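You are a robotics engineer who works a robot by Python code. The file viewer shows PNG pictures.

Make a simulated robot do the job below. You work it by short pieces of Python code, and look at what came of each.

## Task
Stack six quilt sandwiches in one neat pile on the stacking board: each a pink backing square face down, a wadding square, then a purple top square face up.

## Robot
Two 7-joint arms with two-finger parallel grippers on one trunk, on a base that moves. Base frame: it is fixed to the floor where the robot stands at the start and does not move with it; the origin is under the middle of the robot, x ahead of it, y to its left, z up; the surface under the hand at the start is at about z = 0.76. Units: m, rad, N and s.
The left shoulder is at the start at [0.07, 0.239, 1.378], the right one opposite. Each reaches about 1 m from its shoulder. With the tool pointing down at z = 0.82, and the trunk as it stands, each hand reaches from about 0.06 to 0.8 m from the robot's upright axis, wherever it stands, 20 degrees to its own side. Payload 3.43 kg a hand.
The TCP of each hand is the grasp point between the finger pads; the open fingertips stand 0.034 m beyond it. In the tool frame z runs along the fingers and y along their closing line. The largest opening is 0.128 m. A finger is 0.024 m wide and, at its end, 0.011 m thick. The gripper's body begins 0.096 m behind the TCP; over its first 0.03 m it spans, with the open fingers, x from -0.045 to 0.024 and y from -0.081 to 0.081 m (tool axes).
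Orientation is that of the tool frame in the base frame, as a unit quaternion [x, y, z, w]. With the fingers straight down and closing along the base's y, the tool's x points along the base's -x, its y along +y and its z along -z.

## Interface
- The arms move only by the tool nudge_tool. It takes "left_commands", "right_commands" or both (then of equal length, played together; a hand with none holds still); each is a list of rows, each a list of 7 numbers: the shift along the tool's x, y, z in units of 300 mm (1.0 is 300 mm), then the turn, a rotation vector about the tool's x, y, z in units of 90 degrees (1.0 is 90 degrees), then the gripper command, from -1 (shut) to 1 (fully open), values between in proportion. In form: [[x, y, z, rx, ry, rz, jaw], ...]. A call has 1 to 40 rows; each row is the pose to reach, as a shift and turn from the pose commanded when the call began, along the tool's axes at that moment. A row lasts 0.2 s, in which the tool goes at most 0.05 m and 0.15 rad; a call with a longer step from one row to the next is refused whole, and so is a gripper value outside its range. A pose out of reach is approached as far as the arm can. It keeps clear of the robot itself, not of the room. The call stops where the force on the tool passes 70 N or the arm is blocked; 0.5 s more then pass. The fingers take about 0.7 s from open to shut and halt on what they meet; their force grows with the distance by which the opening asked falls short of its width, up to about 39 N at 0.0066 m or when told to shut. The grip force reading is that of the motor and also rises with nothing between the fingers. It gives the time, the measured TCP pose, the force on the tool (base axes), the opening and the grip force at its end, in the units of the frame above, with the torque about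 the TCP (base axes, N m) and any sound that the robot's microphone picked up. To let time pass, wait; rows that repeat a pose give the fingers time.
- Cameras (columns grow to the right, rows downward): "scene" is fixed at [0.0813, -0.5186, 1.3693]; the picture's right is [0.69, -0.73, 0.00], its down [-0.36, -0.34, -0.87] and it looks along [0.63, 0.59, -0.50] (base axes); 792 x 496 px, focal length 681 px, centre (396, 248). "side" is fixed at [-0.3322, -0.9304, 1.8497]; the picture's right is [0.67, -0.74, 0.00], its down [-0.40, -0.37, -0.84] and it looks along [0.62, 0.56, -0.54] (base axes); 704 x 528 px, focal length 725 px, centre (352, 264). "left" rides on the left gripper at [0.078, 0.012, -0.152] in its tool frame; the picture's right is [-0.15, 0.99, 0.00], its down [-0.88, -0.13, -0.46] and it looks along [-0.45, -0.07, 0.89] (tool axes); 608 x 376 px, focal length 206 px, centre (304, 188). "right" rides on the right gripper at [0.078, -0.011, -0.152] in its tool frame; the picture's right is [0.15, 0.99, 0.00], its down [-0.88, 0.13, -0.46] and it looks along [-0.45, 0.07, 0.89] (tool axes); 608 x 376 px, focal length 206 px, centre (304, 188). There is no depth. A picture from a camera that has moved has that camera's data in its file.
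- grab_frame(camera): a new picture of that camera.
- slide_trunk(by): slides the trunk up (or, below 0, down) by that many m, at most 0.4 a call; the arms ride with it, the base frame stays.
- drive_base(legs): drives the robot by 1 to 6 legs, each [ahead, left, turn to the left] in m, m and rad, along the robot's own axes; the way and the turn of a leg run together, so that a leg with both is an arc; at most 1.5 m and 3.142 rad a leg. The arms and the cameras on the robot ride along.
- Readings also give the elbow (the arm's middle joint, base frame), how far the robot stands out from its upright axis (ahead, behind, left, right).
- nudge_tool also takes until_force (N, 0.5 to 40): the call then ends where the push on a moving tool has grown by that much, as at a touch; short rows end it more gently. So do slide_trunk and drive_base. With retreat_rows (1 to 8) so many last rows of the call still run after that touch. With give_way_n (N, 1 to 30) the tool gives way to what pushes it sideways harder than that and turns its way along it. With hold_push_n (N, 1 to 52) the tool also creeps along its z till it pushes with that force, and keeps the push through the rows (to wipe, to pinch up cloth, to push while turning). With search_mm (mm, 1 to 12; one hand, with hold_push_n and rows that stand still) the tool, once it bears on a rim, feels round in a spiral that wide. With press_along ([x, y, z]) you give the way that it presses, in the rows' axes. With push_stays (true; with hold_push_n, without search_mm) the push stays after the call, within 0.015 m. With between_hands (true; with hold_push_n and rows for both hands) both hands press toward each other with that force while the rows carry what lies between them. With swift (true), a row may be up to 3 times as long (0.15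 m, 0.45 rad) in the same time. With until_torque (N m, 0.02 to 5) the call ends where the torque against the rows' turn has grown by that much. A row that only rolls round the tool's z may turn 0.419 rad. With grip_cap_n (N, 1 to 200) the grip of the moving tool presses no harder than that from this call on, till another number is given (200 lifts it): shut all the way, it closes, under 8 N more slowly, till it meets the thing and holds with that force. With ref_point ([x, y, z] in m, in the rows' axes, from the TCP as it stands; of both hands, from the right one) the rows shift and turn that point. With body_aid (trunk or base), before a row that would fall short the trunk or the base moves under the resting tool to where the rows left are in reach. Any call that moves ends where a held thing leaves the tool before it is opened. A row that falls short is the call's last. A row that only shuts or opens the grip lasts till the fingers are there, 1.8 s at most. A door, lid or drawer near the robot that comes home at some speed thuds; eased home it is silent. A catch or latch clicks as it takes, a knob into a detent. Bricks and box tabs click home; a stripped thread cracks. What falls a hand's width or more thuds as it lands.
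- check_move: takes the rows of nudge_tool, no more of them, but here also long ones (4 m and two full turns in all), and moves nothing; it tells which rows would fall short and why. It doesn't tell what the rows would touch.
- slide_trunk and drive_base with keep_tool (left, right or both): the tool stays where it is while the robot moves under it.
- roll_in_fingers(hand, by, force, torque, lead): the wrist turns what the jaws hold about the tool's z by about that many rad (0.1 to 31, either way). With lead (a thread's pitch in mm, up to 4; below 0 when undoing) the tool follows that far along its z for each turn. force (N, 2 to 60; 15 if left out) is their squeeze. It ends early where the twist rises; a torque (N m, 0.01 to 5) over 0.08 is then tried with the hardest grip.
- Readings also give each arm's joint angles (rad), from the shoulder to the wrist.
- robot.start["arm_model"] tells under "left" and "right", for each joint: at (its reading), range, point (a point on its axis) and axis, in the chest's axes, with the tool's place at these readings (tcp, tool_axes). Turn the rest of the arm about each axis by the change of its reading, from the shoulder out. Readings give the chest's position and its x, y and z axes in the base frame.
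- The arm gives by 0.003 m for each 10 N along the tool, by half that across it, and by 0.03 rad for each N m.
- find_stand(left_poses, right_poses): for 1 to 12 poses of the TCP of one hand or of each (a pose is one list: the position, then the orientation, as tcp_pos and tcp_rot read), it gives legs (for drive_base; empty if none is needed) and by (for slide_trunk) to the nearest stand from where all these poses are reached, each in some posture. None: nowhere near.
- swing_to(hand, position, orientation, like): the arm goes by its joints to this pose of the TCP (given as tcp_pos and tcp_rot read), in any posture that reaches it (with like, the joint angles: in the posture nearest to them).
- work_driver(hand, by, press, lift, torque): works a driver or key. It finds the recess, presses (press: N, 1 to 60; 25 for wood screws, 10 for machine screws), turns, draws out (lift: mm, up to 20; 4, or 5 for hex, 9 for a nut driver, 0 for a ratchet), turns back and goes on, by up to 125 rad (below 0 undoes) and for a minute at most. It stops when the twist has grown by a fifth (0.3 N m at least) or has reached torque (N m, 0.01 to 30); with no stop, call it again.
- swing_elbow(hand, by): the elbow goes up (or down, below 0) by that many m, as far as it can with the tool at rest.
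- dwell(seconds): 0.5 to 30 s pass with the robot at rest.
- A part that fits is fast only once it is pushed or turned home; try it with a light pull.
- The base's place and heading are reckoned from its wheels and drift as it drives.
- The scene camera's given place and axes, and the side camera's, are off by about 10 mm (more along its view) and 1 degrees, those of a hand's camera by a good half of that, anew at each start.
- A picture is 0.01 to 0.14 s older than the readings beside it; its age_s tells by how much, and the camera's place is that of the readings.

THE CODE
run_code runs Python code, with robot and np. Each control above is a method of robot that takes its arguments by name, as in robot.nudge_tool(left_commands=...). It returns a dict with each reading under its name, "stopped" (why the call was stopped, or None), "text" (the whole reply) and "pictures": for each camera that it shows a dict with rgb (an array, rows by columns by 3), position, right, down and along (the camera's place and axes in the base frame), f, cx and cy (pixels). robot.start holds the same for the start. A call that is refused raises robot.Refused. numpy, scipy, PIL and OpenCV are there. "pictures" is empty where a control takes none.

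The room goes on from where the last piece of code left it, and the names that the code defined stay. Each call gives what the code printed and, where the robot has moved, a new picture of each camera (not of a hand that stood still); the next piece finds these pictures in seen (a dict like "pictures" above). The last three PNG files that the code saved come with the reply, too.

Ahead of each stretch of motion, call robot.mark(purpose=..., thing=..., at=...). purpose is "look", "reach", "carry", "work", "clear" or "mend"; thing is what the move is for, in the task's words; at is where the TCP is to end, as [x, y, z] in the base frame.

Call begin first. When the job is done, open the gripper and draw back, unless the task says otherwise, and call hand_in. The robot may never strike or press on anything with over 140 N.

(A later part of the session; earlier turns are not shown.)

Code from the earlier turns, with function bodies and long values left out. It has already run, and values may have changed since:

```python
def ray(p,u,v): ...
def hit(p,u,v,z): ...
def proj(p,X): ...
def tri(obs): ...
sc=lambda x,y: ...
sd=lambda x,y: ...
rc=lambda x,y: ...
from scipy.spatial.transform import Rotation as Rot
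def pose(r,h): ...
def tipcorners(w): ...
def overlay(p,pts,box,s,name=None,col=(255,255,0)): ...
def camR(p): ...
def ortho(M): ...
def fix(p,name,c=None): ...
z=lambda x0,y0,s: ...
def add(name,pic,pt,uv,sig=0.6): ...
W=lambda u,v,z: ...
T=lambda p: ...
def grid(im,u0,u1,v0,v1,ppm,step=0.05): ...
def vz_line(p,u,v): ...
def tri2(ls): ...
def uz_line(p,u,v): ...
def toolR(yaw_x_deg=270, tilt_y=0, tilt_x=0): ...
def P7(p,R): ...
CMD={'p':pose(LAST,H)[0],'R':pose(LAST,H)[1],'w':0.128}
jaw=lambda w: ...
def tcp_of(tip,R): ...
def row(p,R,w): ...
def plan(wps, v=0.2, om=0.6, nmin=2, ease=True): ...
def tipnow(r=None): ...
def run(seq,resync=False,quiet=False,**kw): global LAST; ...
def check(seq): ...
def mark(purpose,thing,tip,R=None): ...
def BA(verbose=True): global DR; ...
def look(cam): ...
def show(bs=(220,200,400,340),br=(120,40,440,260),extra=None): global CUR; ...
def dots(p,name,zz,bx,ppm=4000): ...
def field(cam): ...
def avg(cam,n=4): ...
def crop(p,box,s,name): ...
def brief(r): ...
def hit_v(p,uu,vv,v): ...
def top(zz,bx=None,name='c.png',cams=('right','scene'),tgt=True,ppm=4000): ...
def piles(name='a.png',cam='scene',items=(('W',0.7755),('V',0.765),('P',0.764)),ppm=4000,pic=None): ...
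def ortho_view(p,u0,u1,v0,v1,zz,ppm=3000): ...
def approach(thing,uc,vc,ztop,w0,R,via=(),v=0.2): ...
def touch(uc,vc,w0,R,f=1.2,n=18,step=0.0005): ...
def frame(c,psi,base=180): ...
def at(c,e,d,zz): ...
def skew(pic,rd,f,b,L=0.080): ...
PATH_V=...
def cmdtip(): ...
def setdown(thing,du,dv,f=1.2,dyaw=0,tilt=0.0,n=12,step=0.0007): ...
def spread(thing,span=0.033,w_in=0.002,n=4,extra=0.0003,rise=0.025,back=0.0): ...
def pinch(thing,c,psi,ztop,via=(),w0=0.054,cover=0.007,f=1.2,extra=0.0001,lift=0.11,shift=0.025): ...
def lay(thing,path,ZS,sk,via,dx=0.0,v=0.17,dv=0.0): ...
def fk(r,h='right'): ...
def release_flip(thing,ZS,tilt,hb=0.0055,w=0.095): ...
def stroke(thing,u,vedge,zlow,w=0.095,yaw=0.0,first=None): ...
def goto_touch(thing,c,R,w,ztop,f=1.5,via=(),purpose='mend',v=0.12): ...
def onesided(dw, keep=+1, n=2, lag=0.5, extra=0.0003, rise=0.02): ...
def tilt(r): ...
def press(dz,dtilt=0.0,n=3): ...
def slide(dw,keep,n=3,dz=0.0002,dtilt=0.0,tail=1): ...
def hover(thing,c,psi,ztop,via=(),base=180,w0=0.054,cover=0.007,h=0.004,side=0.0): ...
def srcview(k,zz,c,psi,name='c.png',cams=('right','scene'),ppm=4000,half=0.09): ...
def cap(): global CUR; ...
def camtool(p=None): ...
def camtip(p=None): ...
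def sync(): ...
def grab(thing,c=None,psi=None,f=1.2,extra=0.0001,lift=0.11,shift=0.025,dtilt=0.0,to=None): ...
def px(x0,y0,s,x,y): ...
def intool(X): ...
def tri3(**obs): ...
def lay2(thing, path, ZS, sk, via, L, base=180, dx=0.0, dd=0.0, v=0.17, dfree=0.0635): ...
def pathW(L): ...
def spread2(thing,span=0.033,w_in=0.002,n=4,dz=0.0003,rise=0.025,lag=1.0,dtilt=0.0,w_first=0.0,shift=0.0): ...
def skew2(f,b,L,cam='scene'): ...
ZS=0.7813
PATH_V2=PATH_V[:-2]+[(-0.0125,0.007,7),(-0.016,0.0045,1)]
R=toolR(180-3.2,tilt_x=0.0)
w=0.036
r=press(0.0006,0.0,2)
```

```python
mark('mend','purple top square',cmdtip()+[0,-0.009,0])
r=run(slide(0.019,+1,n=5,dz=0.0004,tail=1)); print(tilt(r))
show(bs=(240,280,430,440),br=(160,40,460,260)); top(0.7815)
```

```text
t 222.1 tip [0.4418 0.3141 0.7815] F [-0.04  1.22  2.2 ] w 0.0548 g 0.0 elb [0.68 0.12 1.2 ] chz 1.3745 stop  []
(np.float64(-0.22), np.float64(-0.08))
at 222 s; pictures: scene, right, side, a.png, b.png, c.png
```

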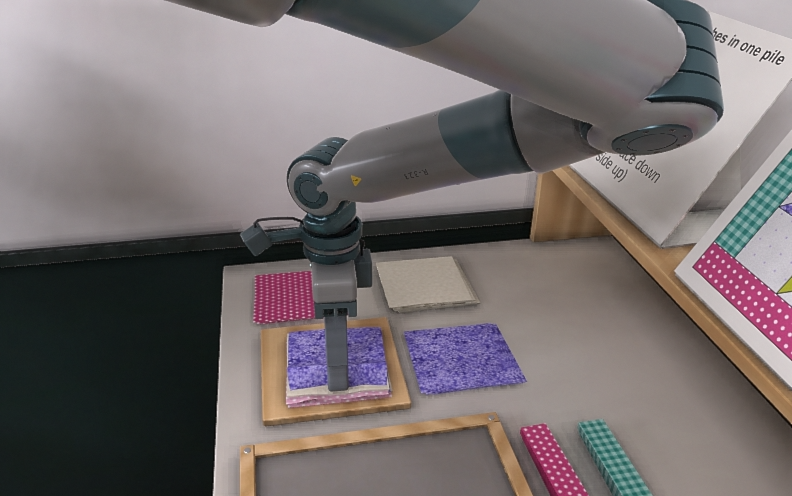

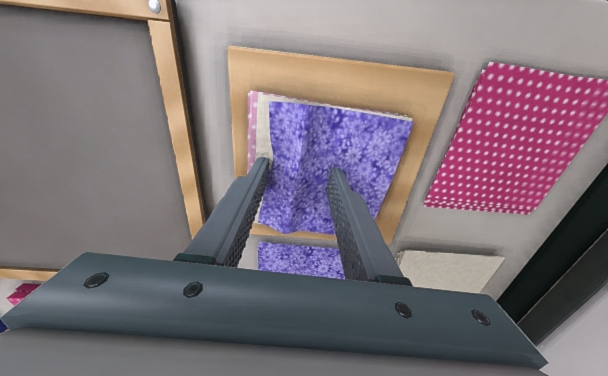

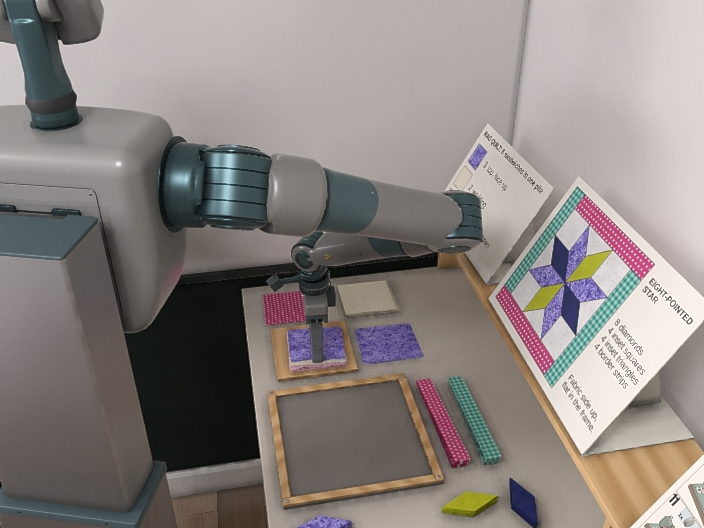

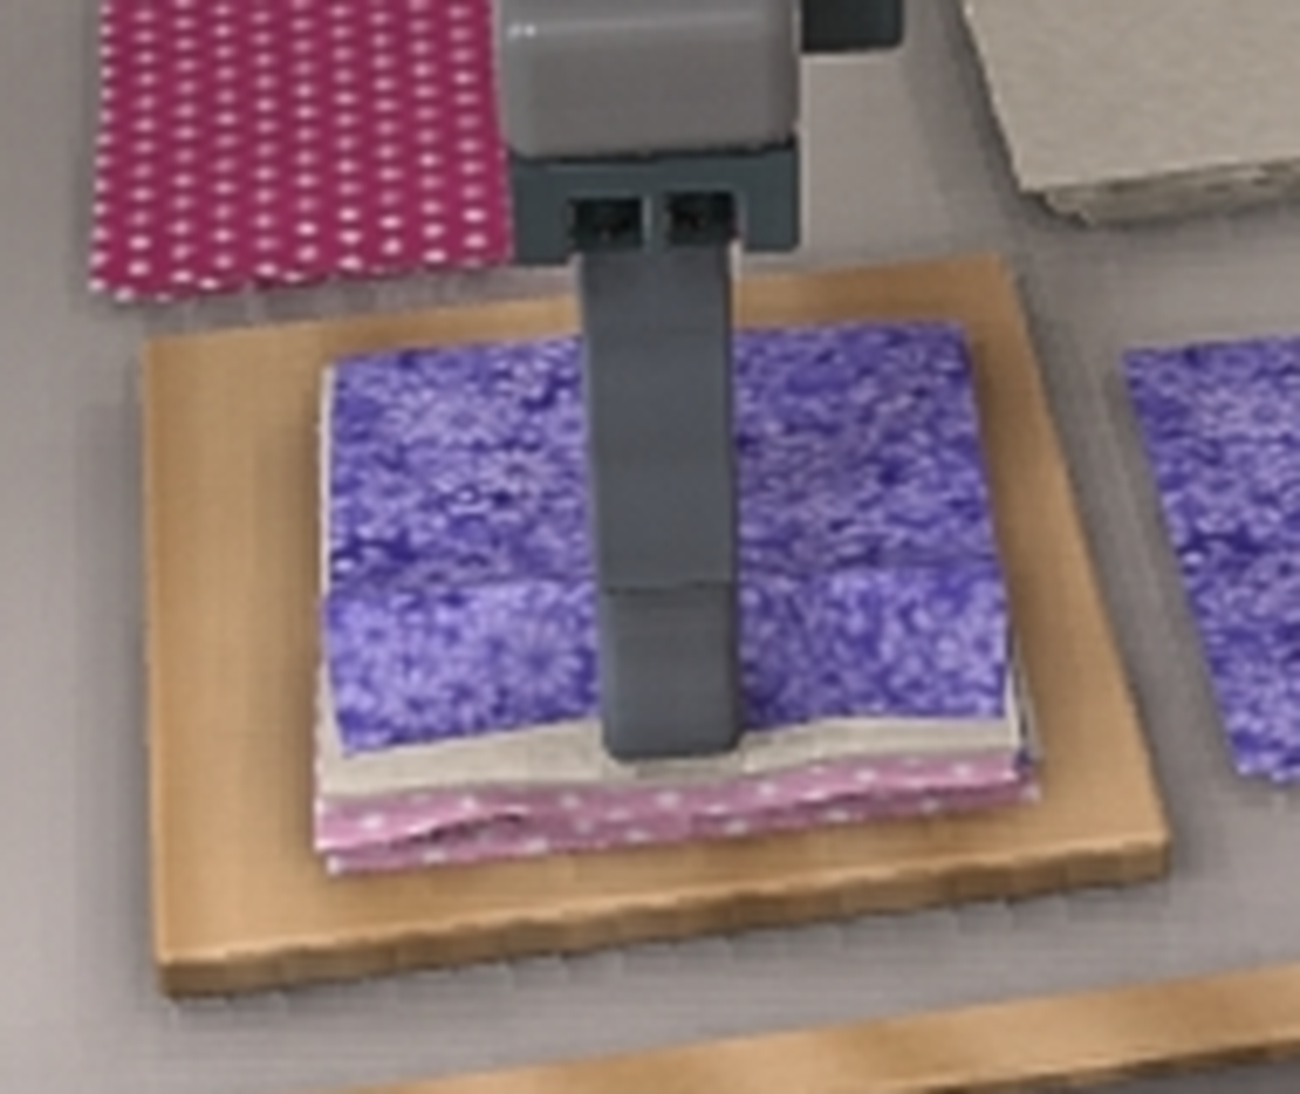

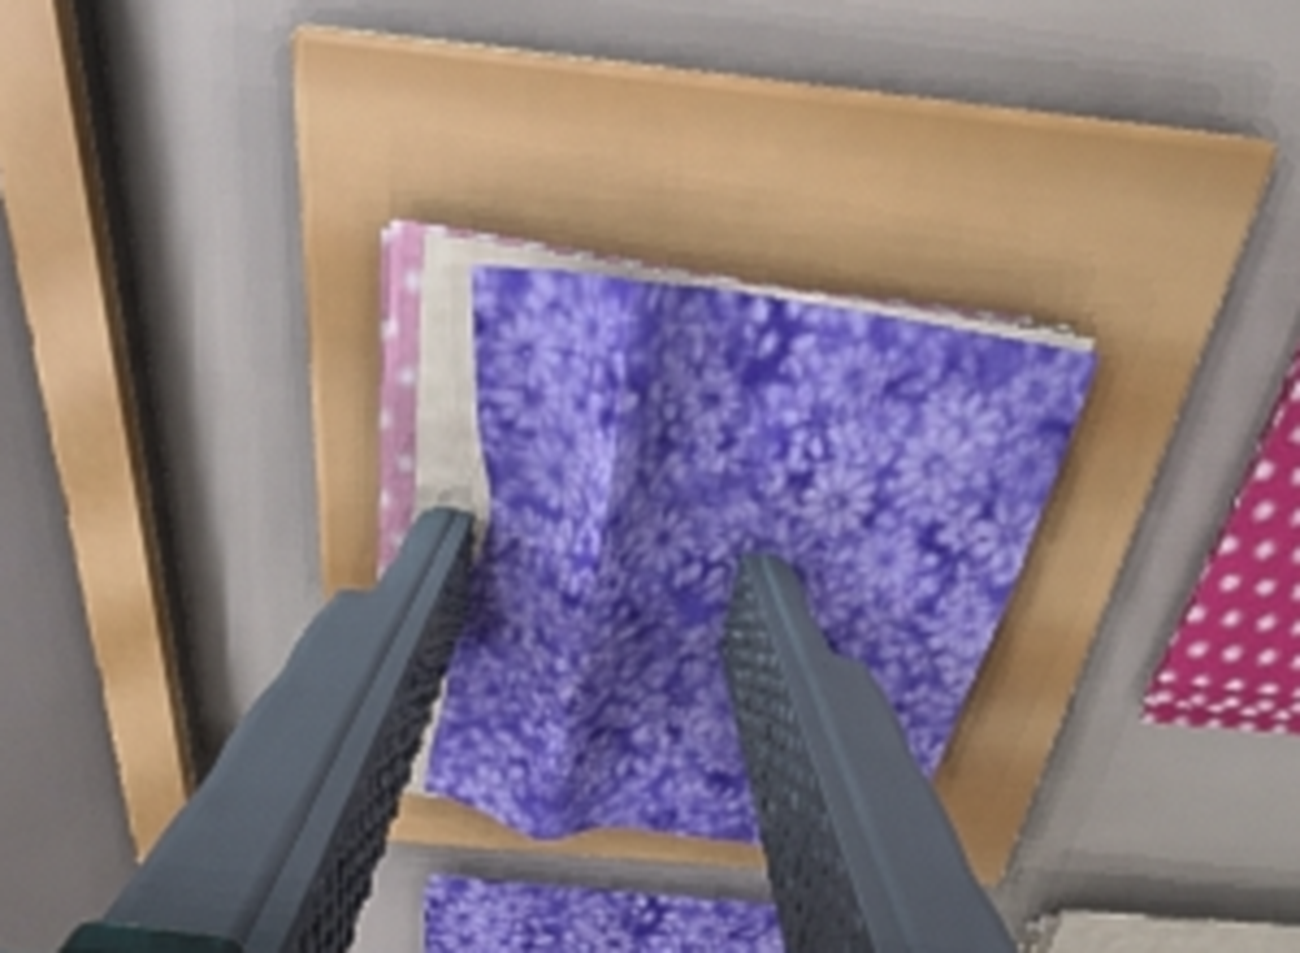

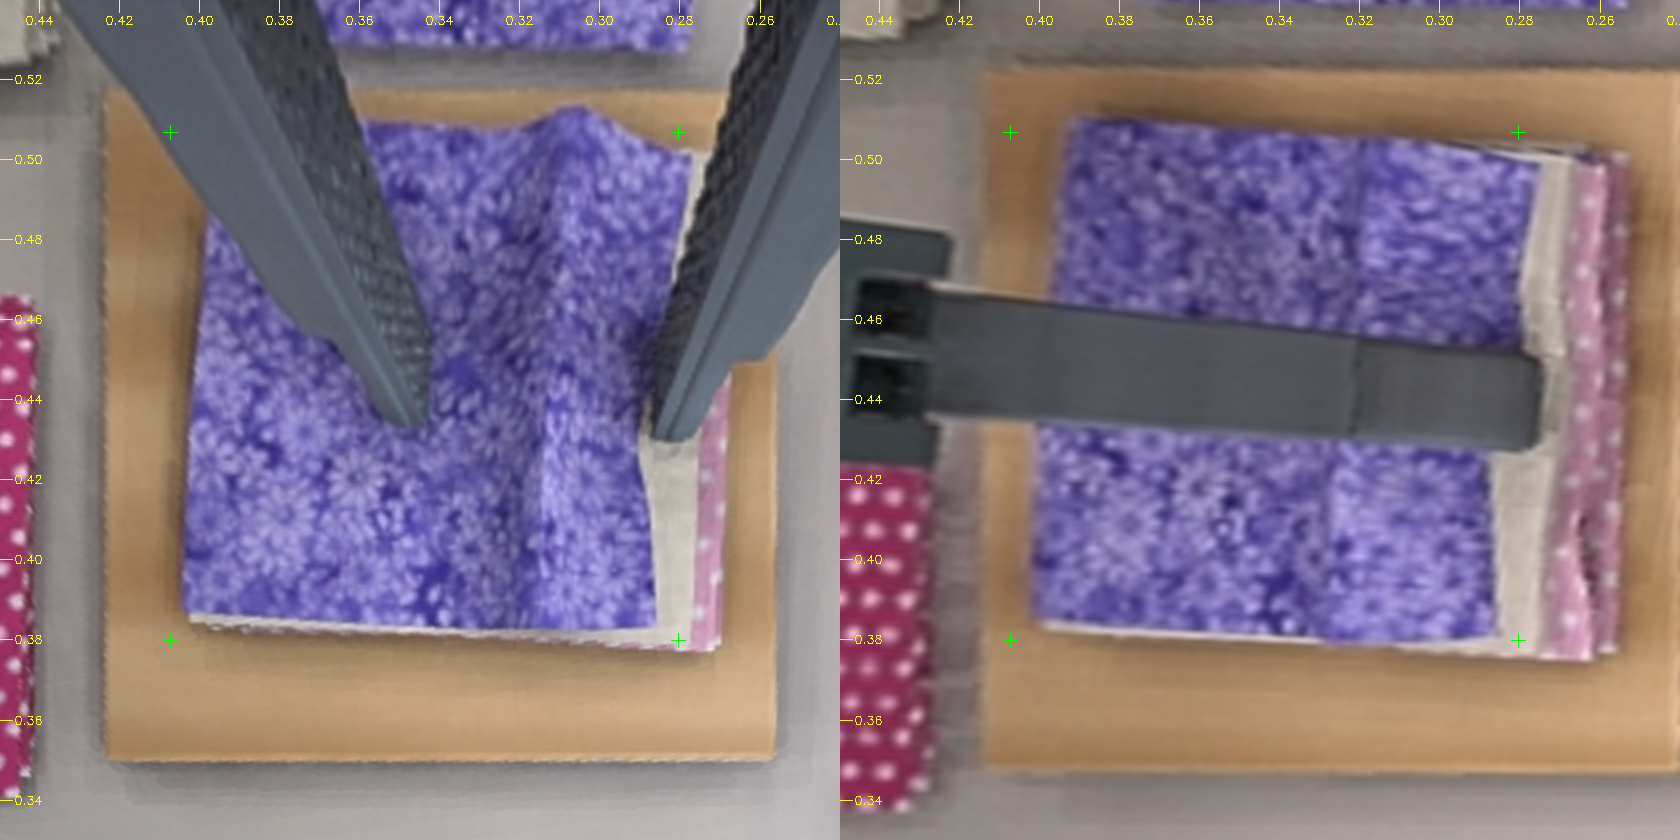

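```python
t0=cmdtip(); Q=CMD['R']; e=T(Q[:,1])[:2]; w0=0.0548; zc=0.7838
print(t0,camtip())
dz=t0[2]-0.7803
def wipe_rows(t0,Q,e,w0,pts,z):
    # pts: (travel of the +y finger's inner face, opening)
    return [(tcp_of(at(t0,e,-s-(w-w0)/2,z),Q),Q,w) for s,w in pts]
seq=wipe_rows(t0,Q,e,w0,[(0,w0),(0.008,w0-0.003),(0.016,w0-0.007),(0.024,w0-0.012),(0.030,w0-0.016)],zc)
mark('mend','purple top square',T(seq[-1][0])-[0,0,0.034])
r=run(seq); print(camtip())
show(bs=(240,280,430,440),br=(160,40,460,260)); top(0.7815)
```

```text
[0.44060363 0.31450326 0.78010007] [0.44272211 0.31446923 0.78191038]
t 223.6 tip [0.4404 0.2931 0.7835] F [-0.56 -0.42  0.  ] w 0.0388 g 0.1 elb [0.68 0.1  1.21] chz 1.3745 stop  []
[0.44118203 0.29285759 0.78506913]
at 224 s; pictures: scene, right, side, a.png, b.png, c.png
```

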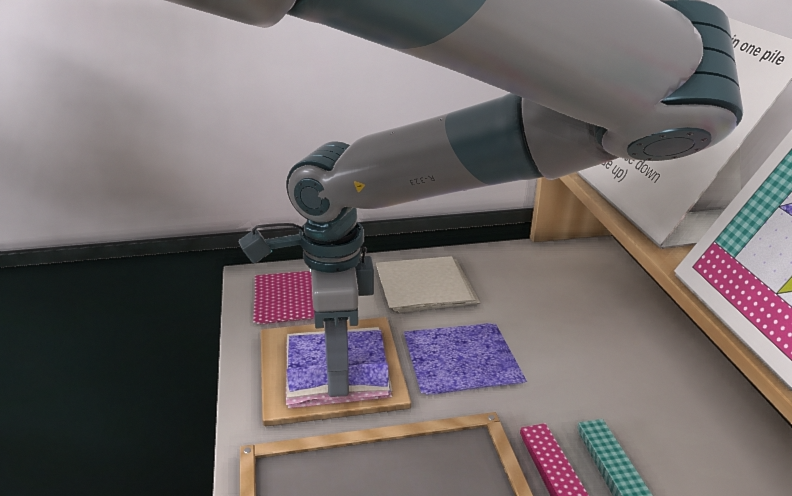

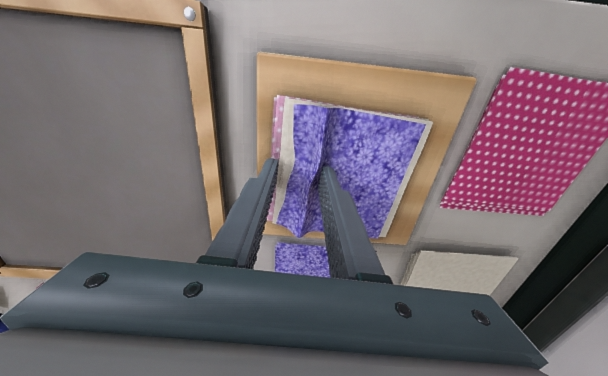

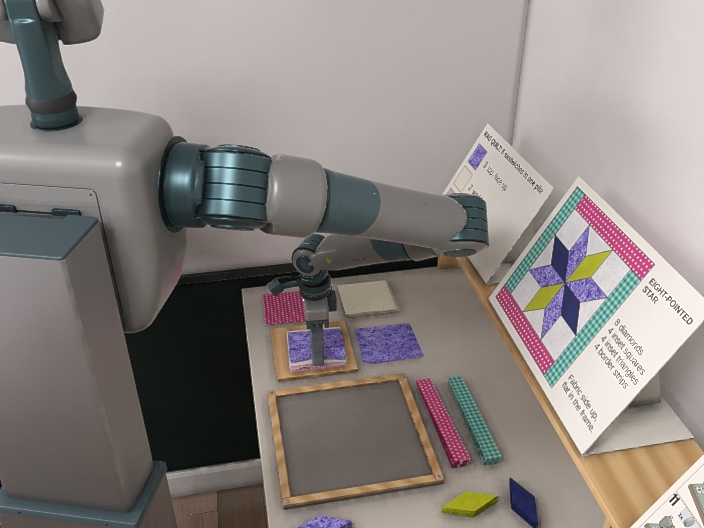

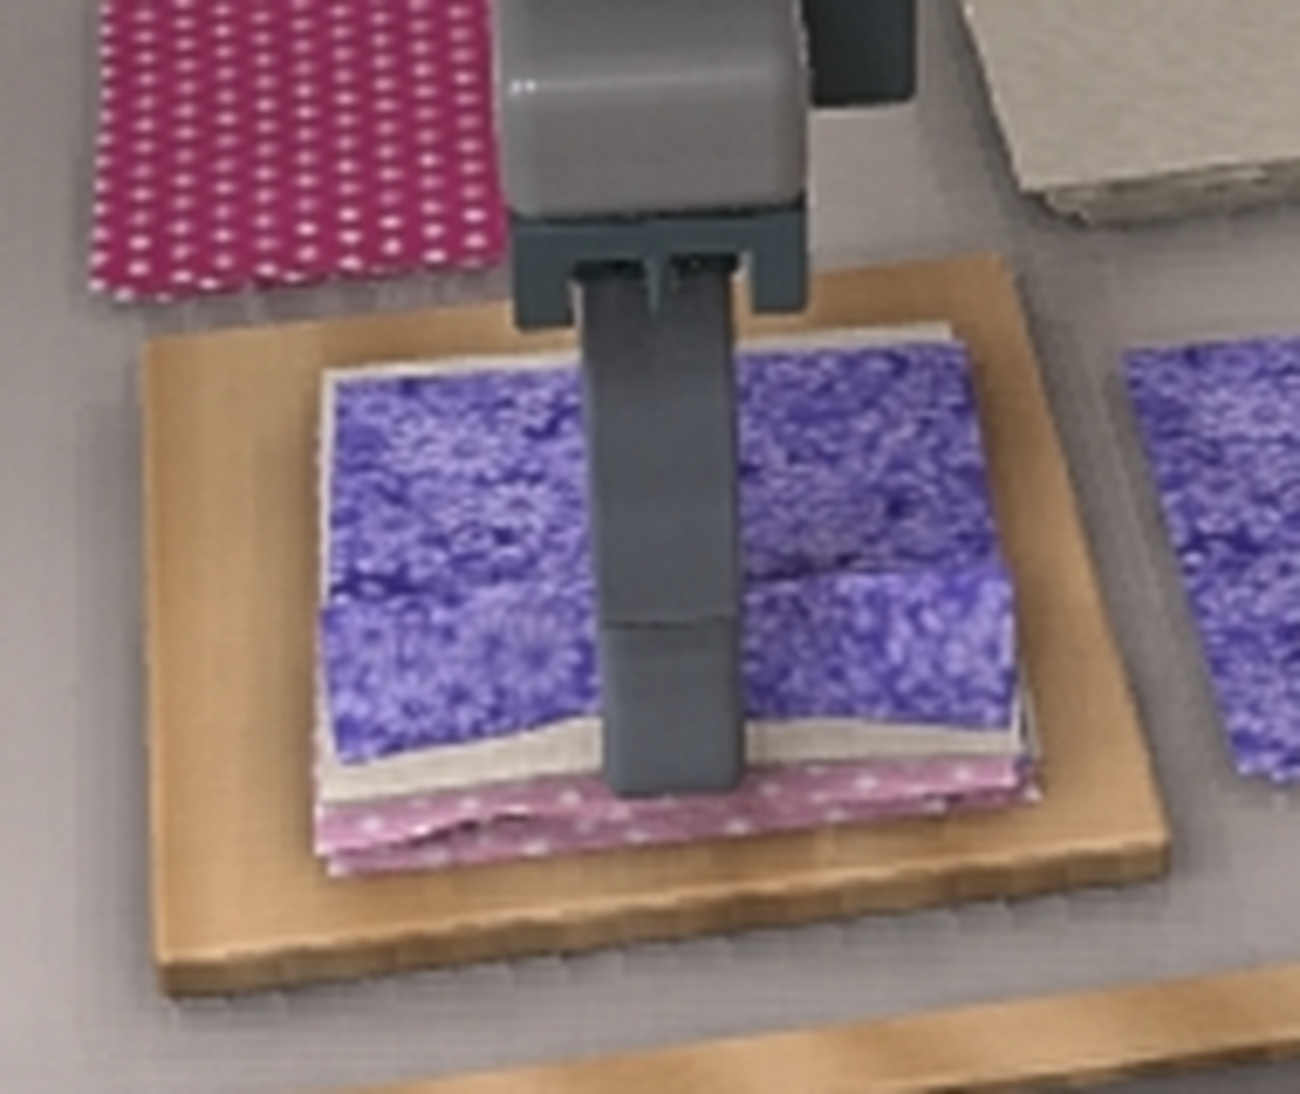

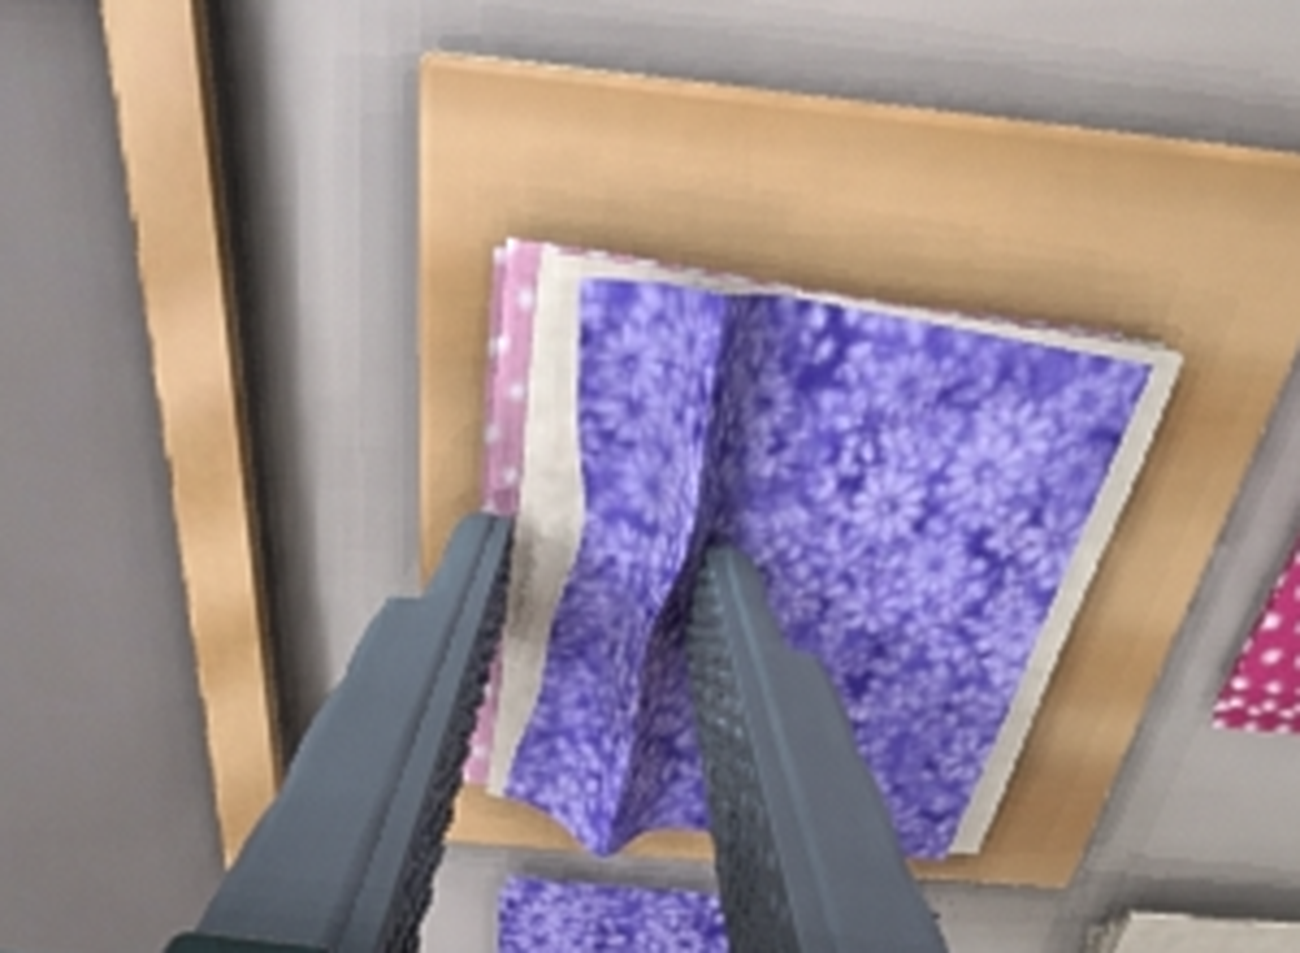

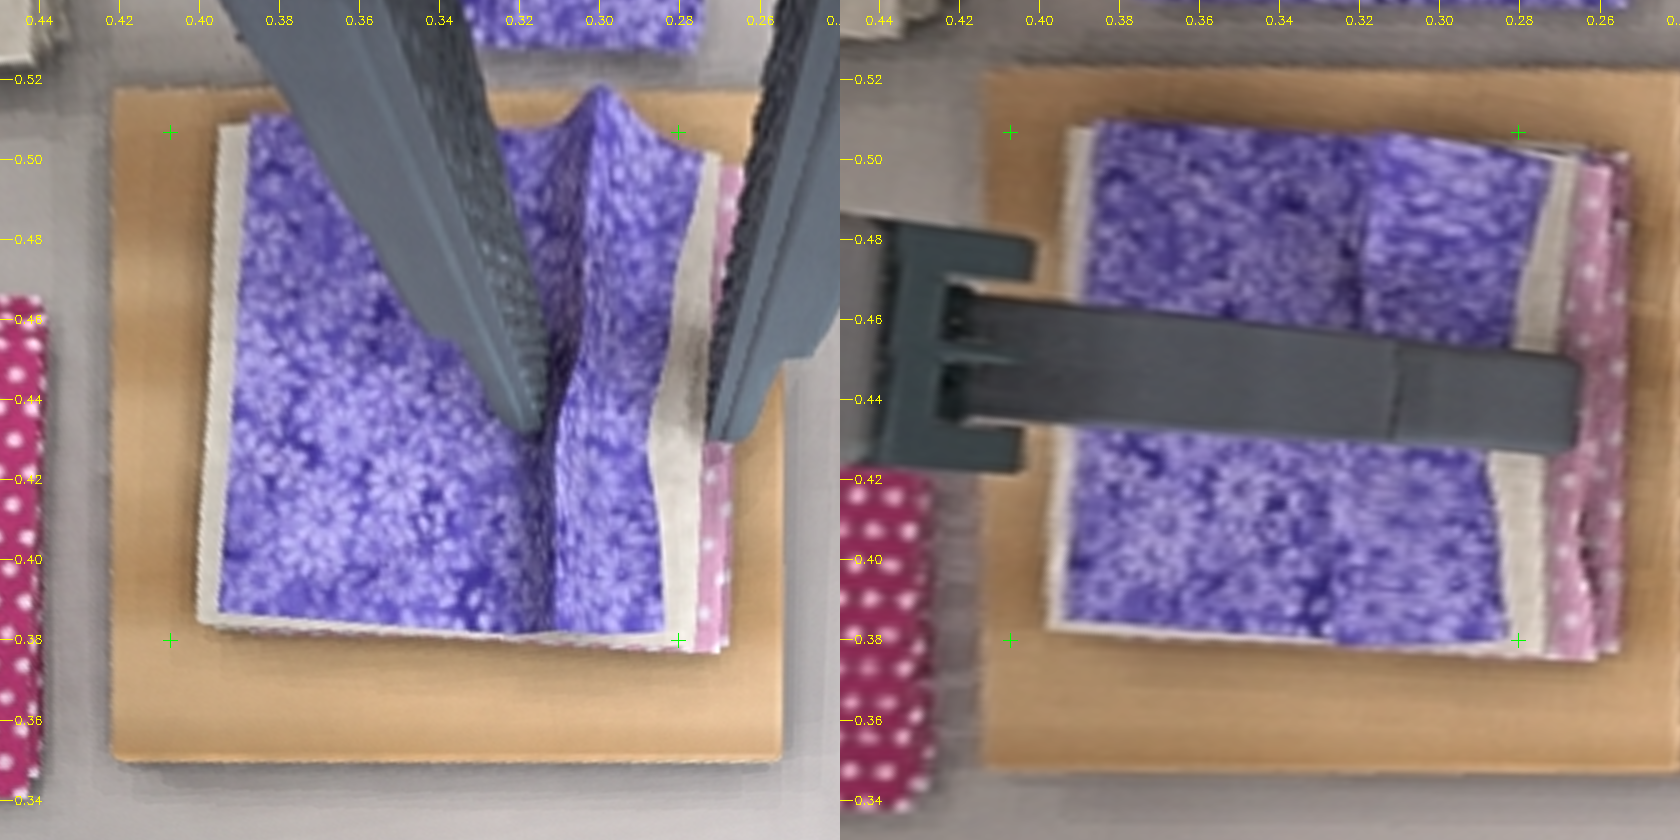

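```python
t0=cmdtip(); Q=CMD['R']; e=T(Q[:,1])[:2]; w0=0.0388; w1=0.0095
mark('mend','purple top square',at(t0,e,(w0-w1)/2,0.7815))
seq=[(tcp_of(at(t0,e,(w0-w1)/2*min(k,3)/3+0.0007,t0[2]+0.0005),Q),Q,w0+(w1-w0)*min(k,3)/3) for k in(1,2,3)]
r=run(seq)
t0=cmdtip()
r=run([(tcp_of(t0+[0,0,-0.0007*i],Q),Q,w1) for i in range(1,12)],until_force=1.5); print(tilt(r),camtip())
show(bs=(240,280,430,440),br=(220,80,380,240)); top(0.7815)
```

```text
t 224.7 tip [0.4418 0.3076 0.7854] F [-0.48  0.64  0.  ] w 0.0097 g 0.1 elb [0.67 0.11 1.21] chz 1.3745 stop  []
t 226.7 tip [0.4412 0.3075 0.7824] F [1.24 0.18 0.9 ] w 0.0097 g 0.2 elb [0.67 0.12 1.2 ] chz 1.3745 stop stopped in row 8 (right hand): the force on the tool changed by as muc []
(np.float64(0.08), np.float64(-0.22)) [0.44152933 0.3062528  0.78193081]
at 227 s; pictures: scene, right, side, a.png, b.png, c.png
```

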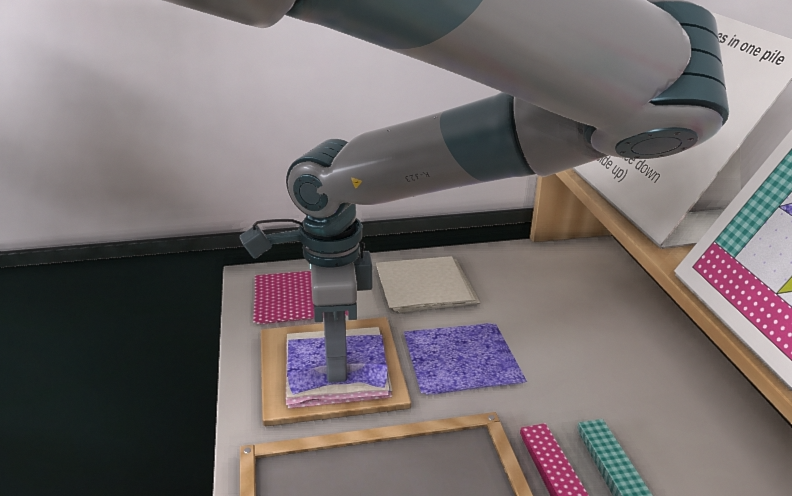

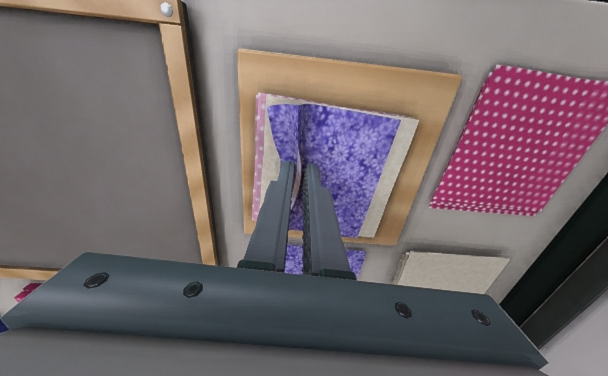

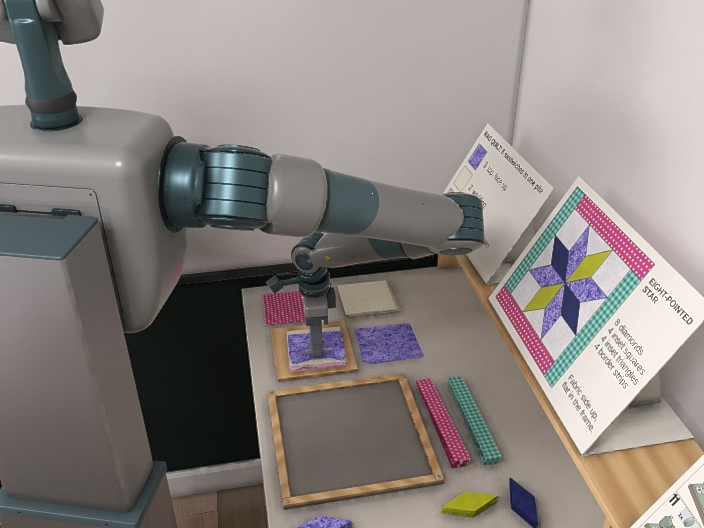

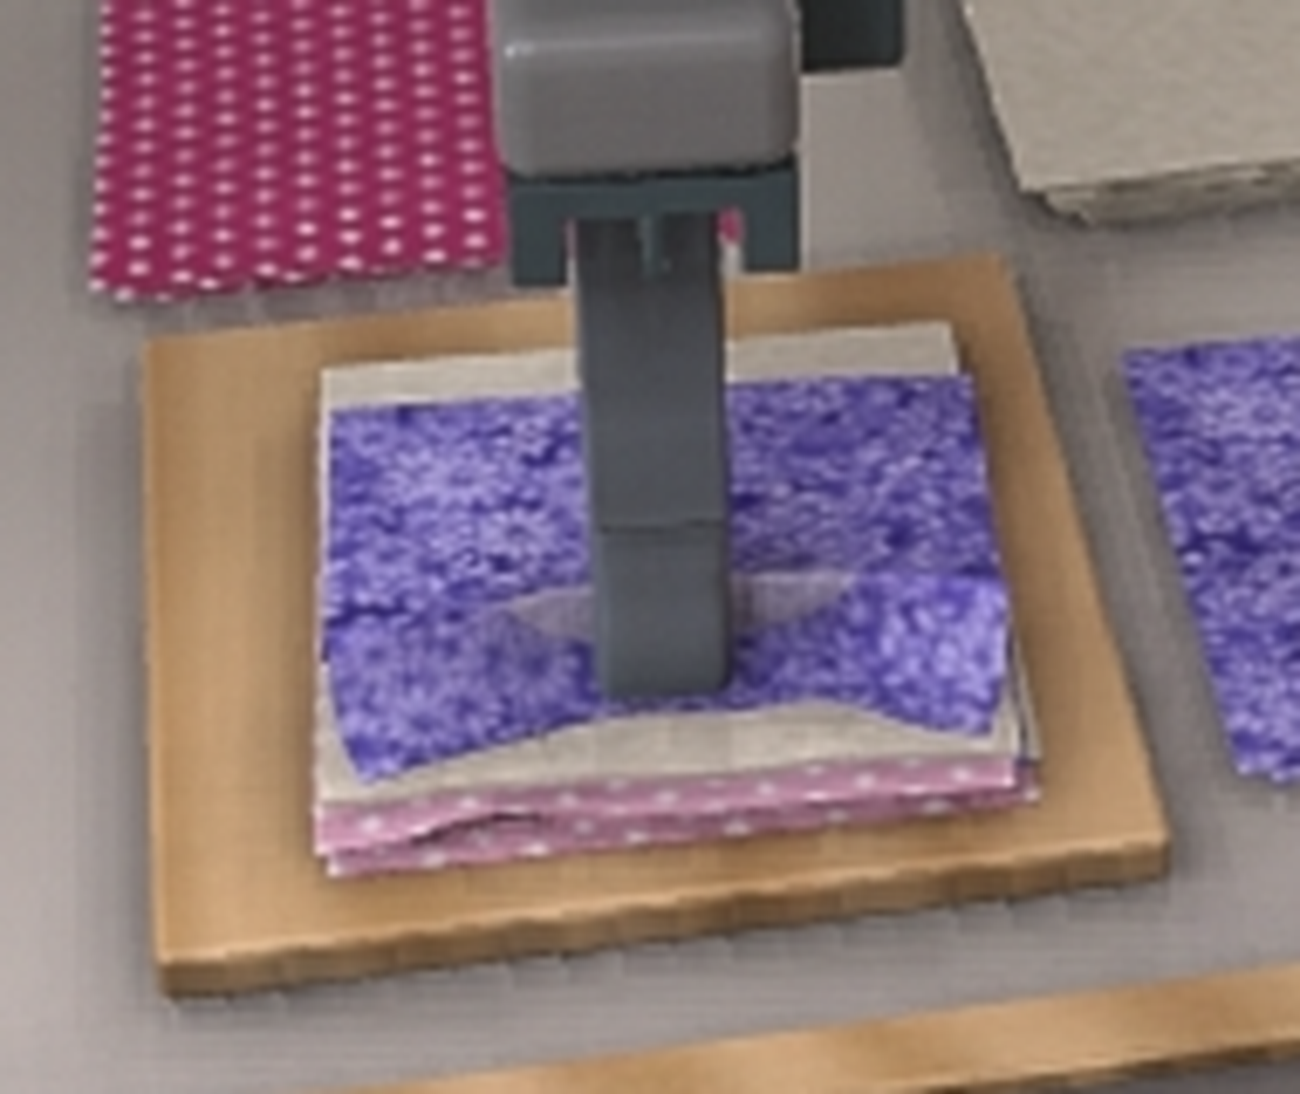

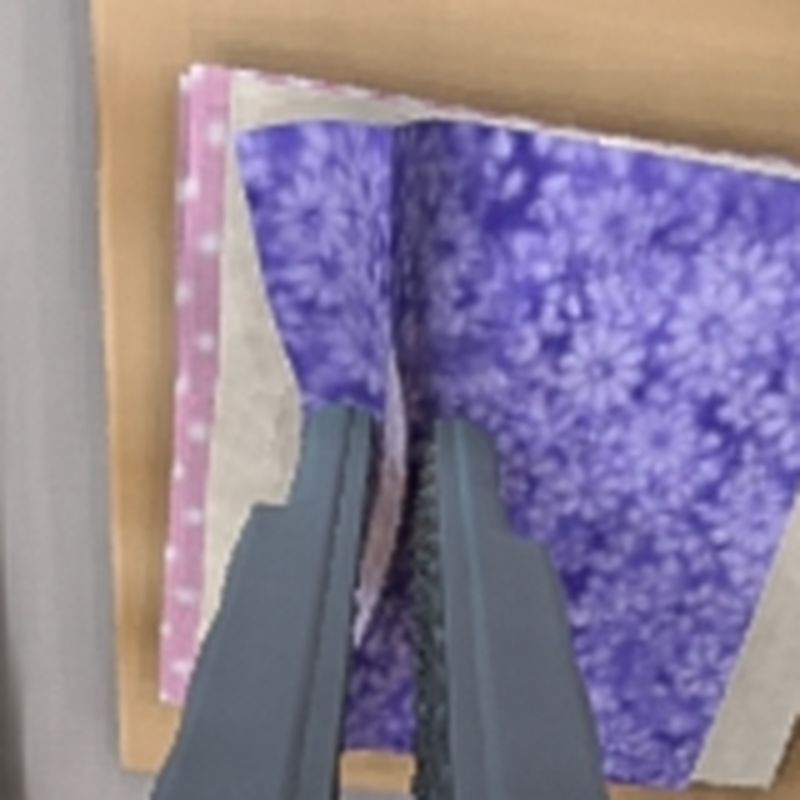

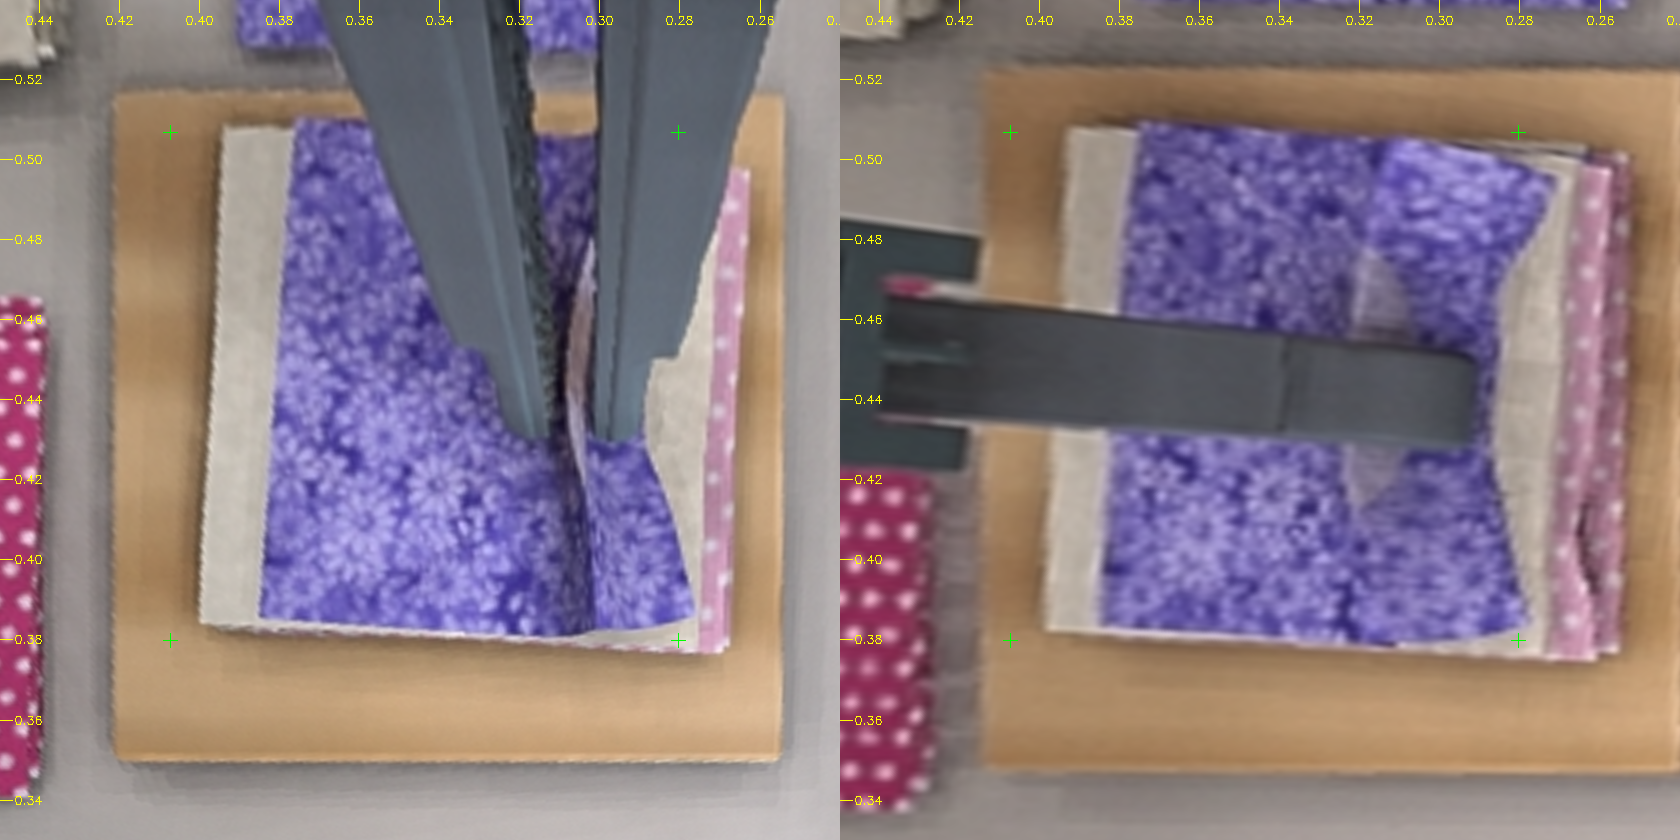

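```python
def open2(dl,dr,n,dz=0.0003,dtilt=0.0,lag=0.0,tail=1):
    # +y finger goes out by dl, -y finger by dr
    t0=cmdtip(); Q=CMD['R']@Rot.from_euler('x',dtilt,degrees=True).as_matrix(); e=T(Q[:,1])[:2]; w0=CMD['w']; seq=[]
    for k in range(1,n+1+tail):
        a=min(k,n)/n; b=min(max(k-lag,0),n)/n
        seq.append((tcp_of(at(t0,e,(dl-dr)/2*a,t0[2]-dz),Q),Q,w0+(dl+dr)*b))
    return seq
mark('mend','purple top square',cmdtip()+[0,-0.003,0])
r=run(open2(0.0045,0.0115,5,dz=0.0004,dtilt=-0.3)); print(tilt(r),camtip())
show(bs=(240,280,430,440),br=(220,80,380,240)); top(0.7815)
```

```text
t 228.0 tip [0.4408 0.3054 0.7813] F [-0.56  1.08  2.7 ] w 0.025 g 0.0 elb [0.68 0.11 1.2 ] chz 1.3745 stop  []
(np.float64(-0.32), np.float64(-0.12)) [0.44092199 0.30468531 0.78102933]
at 228 s; pictures: scene, right, side, a.png, b.png, c.png
```

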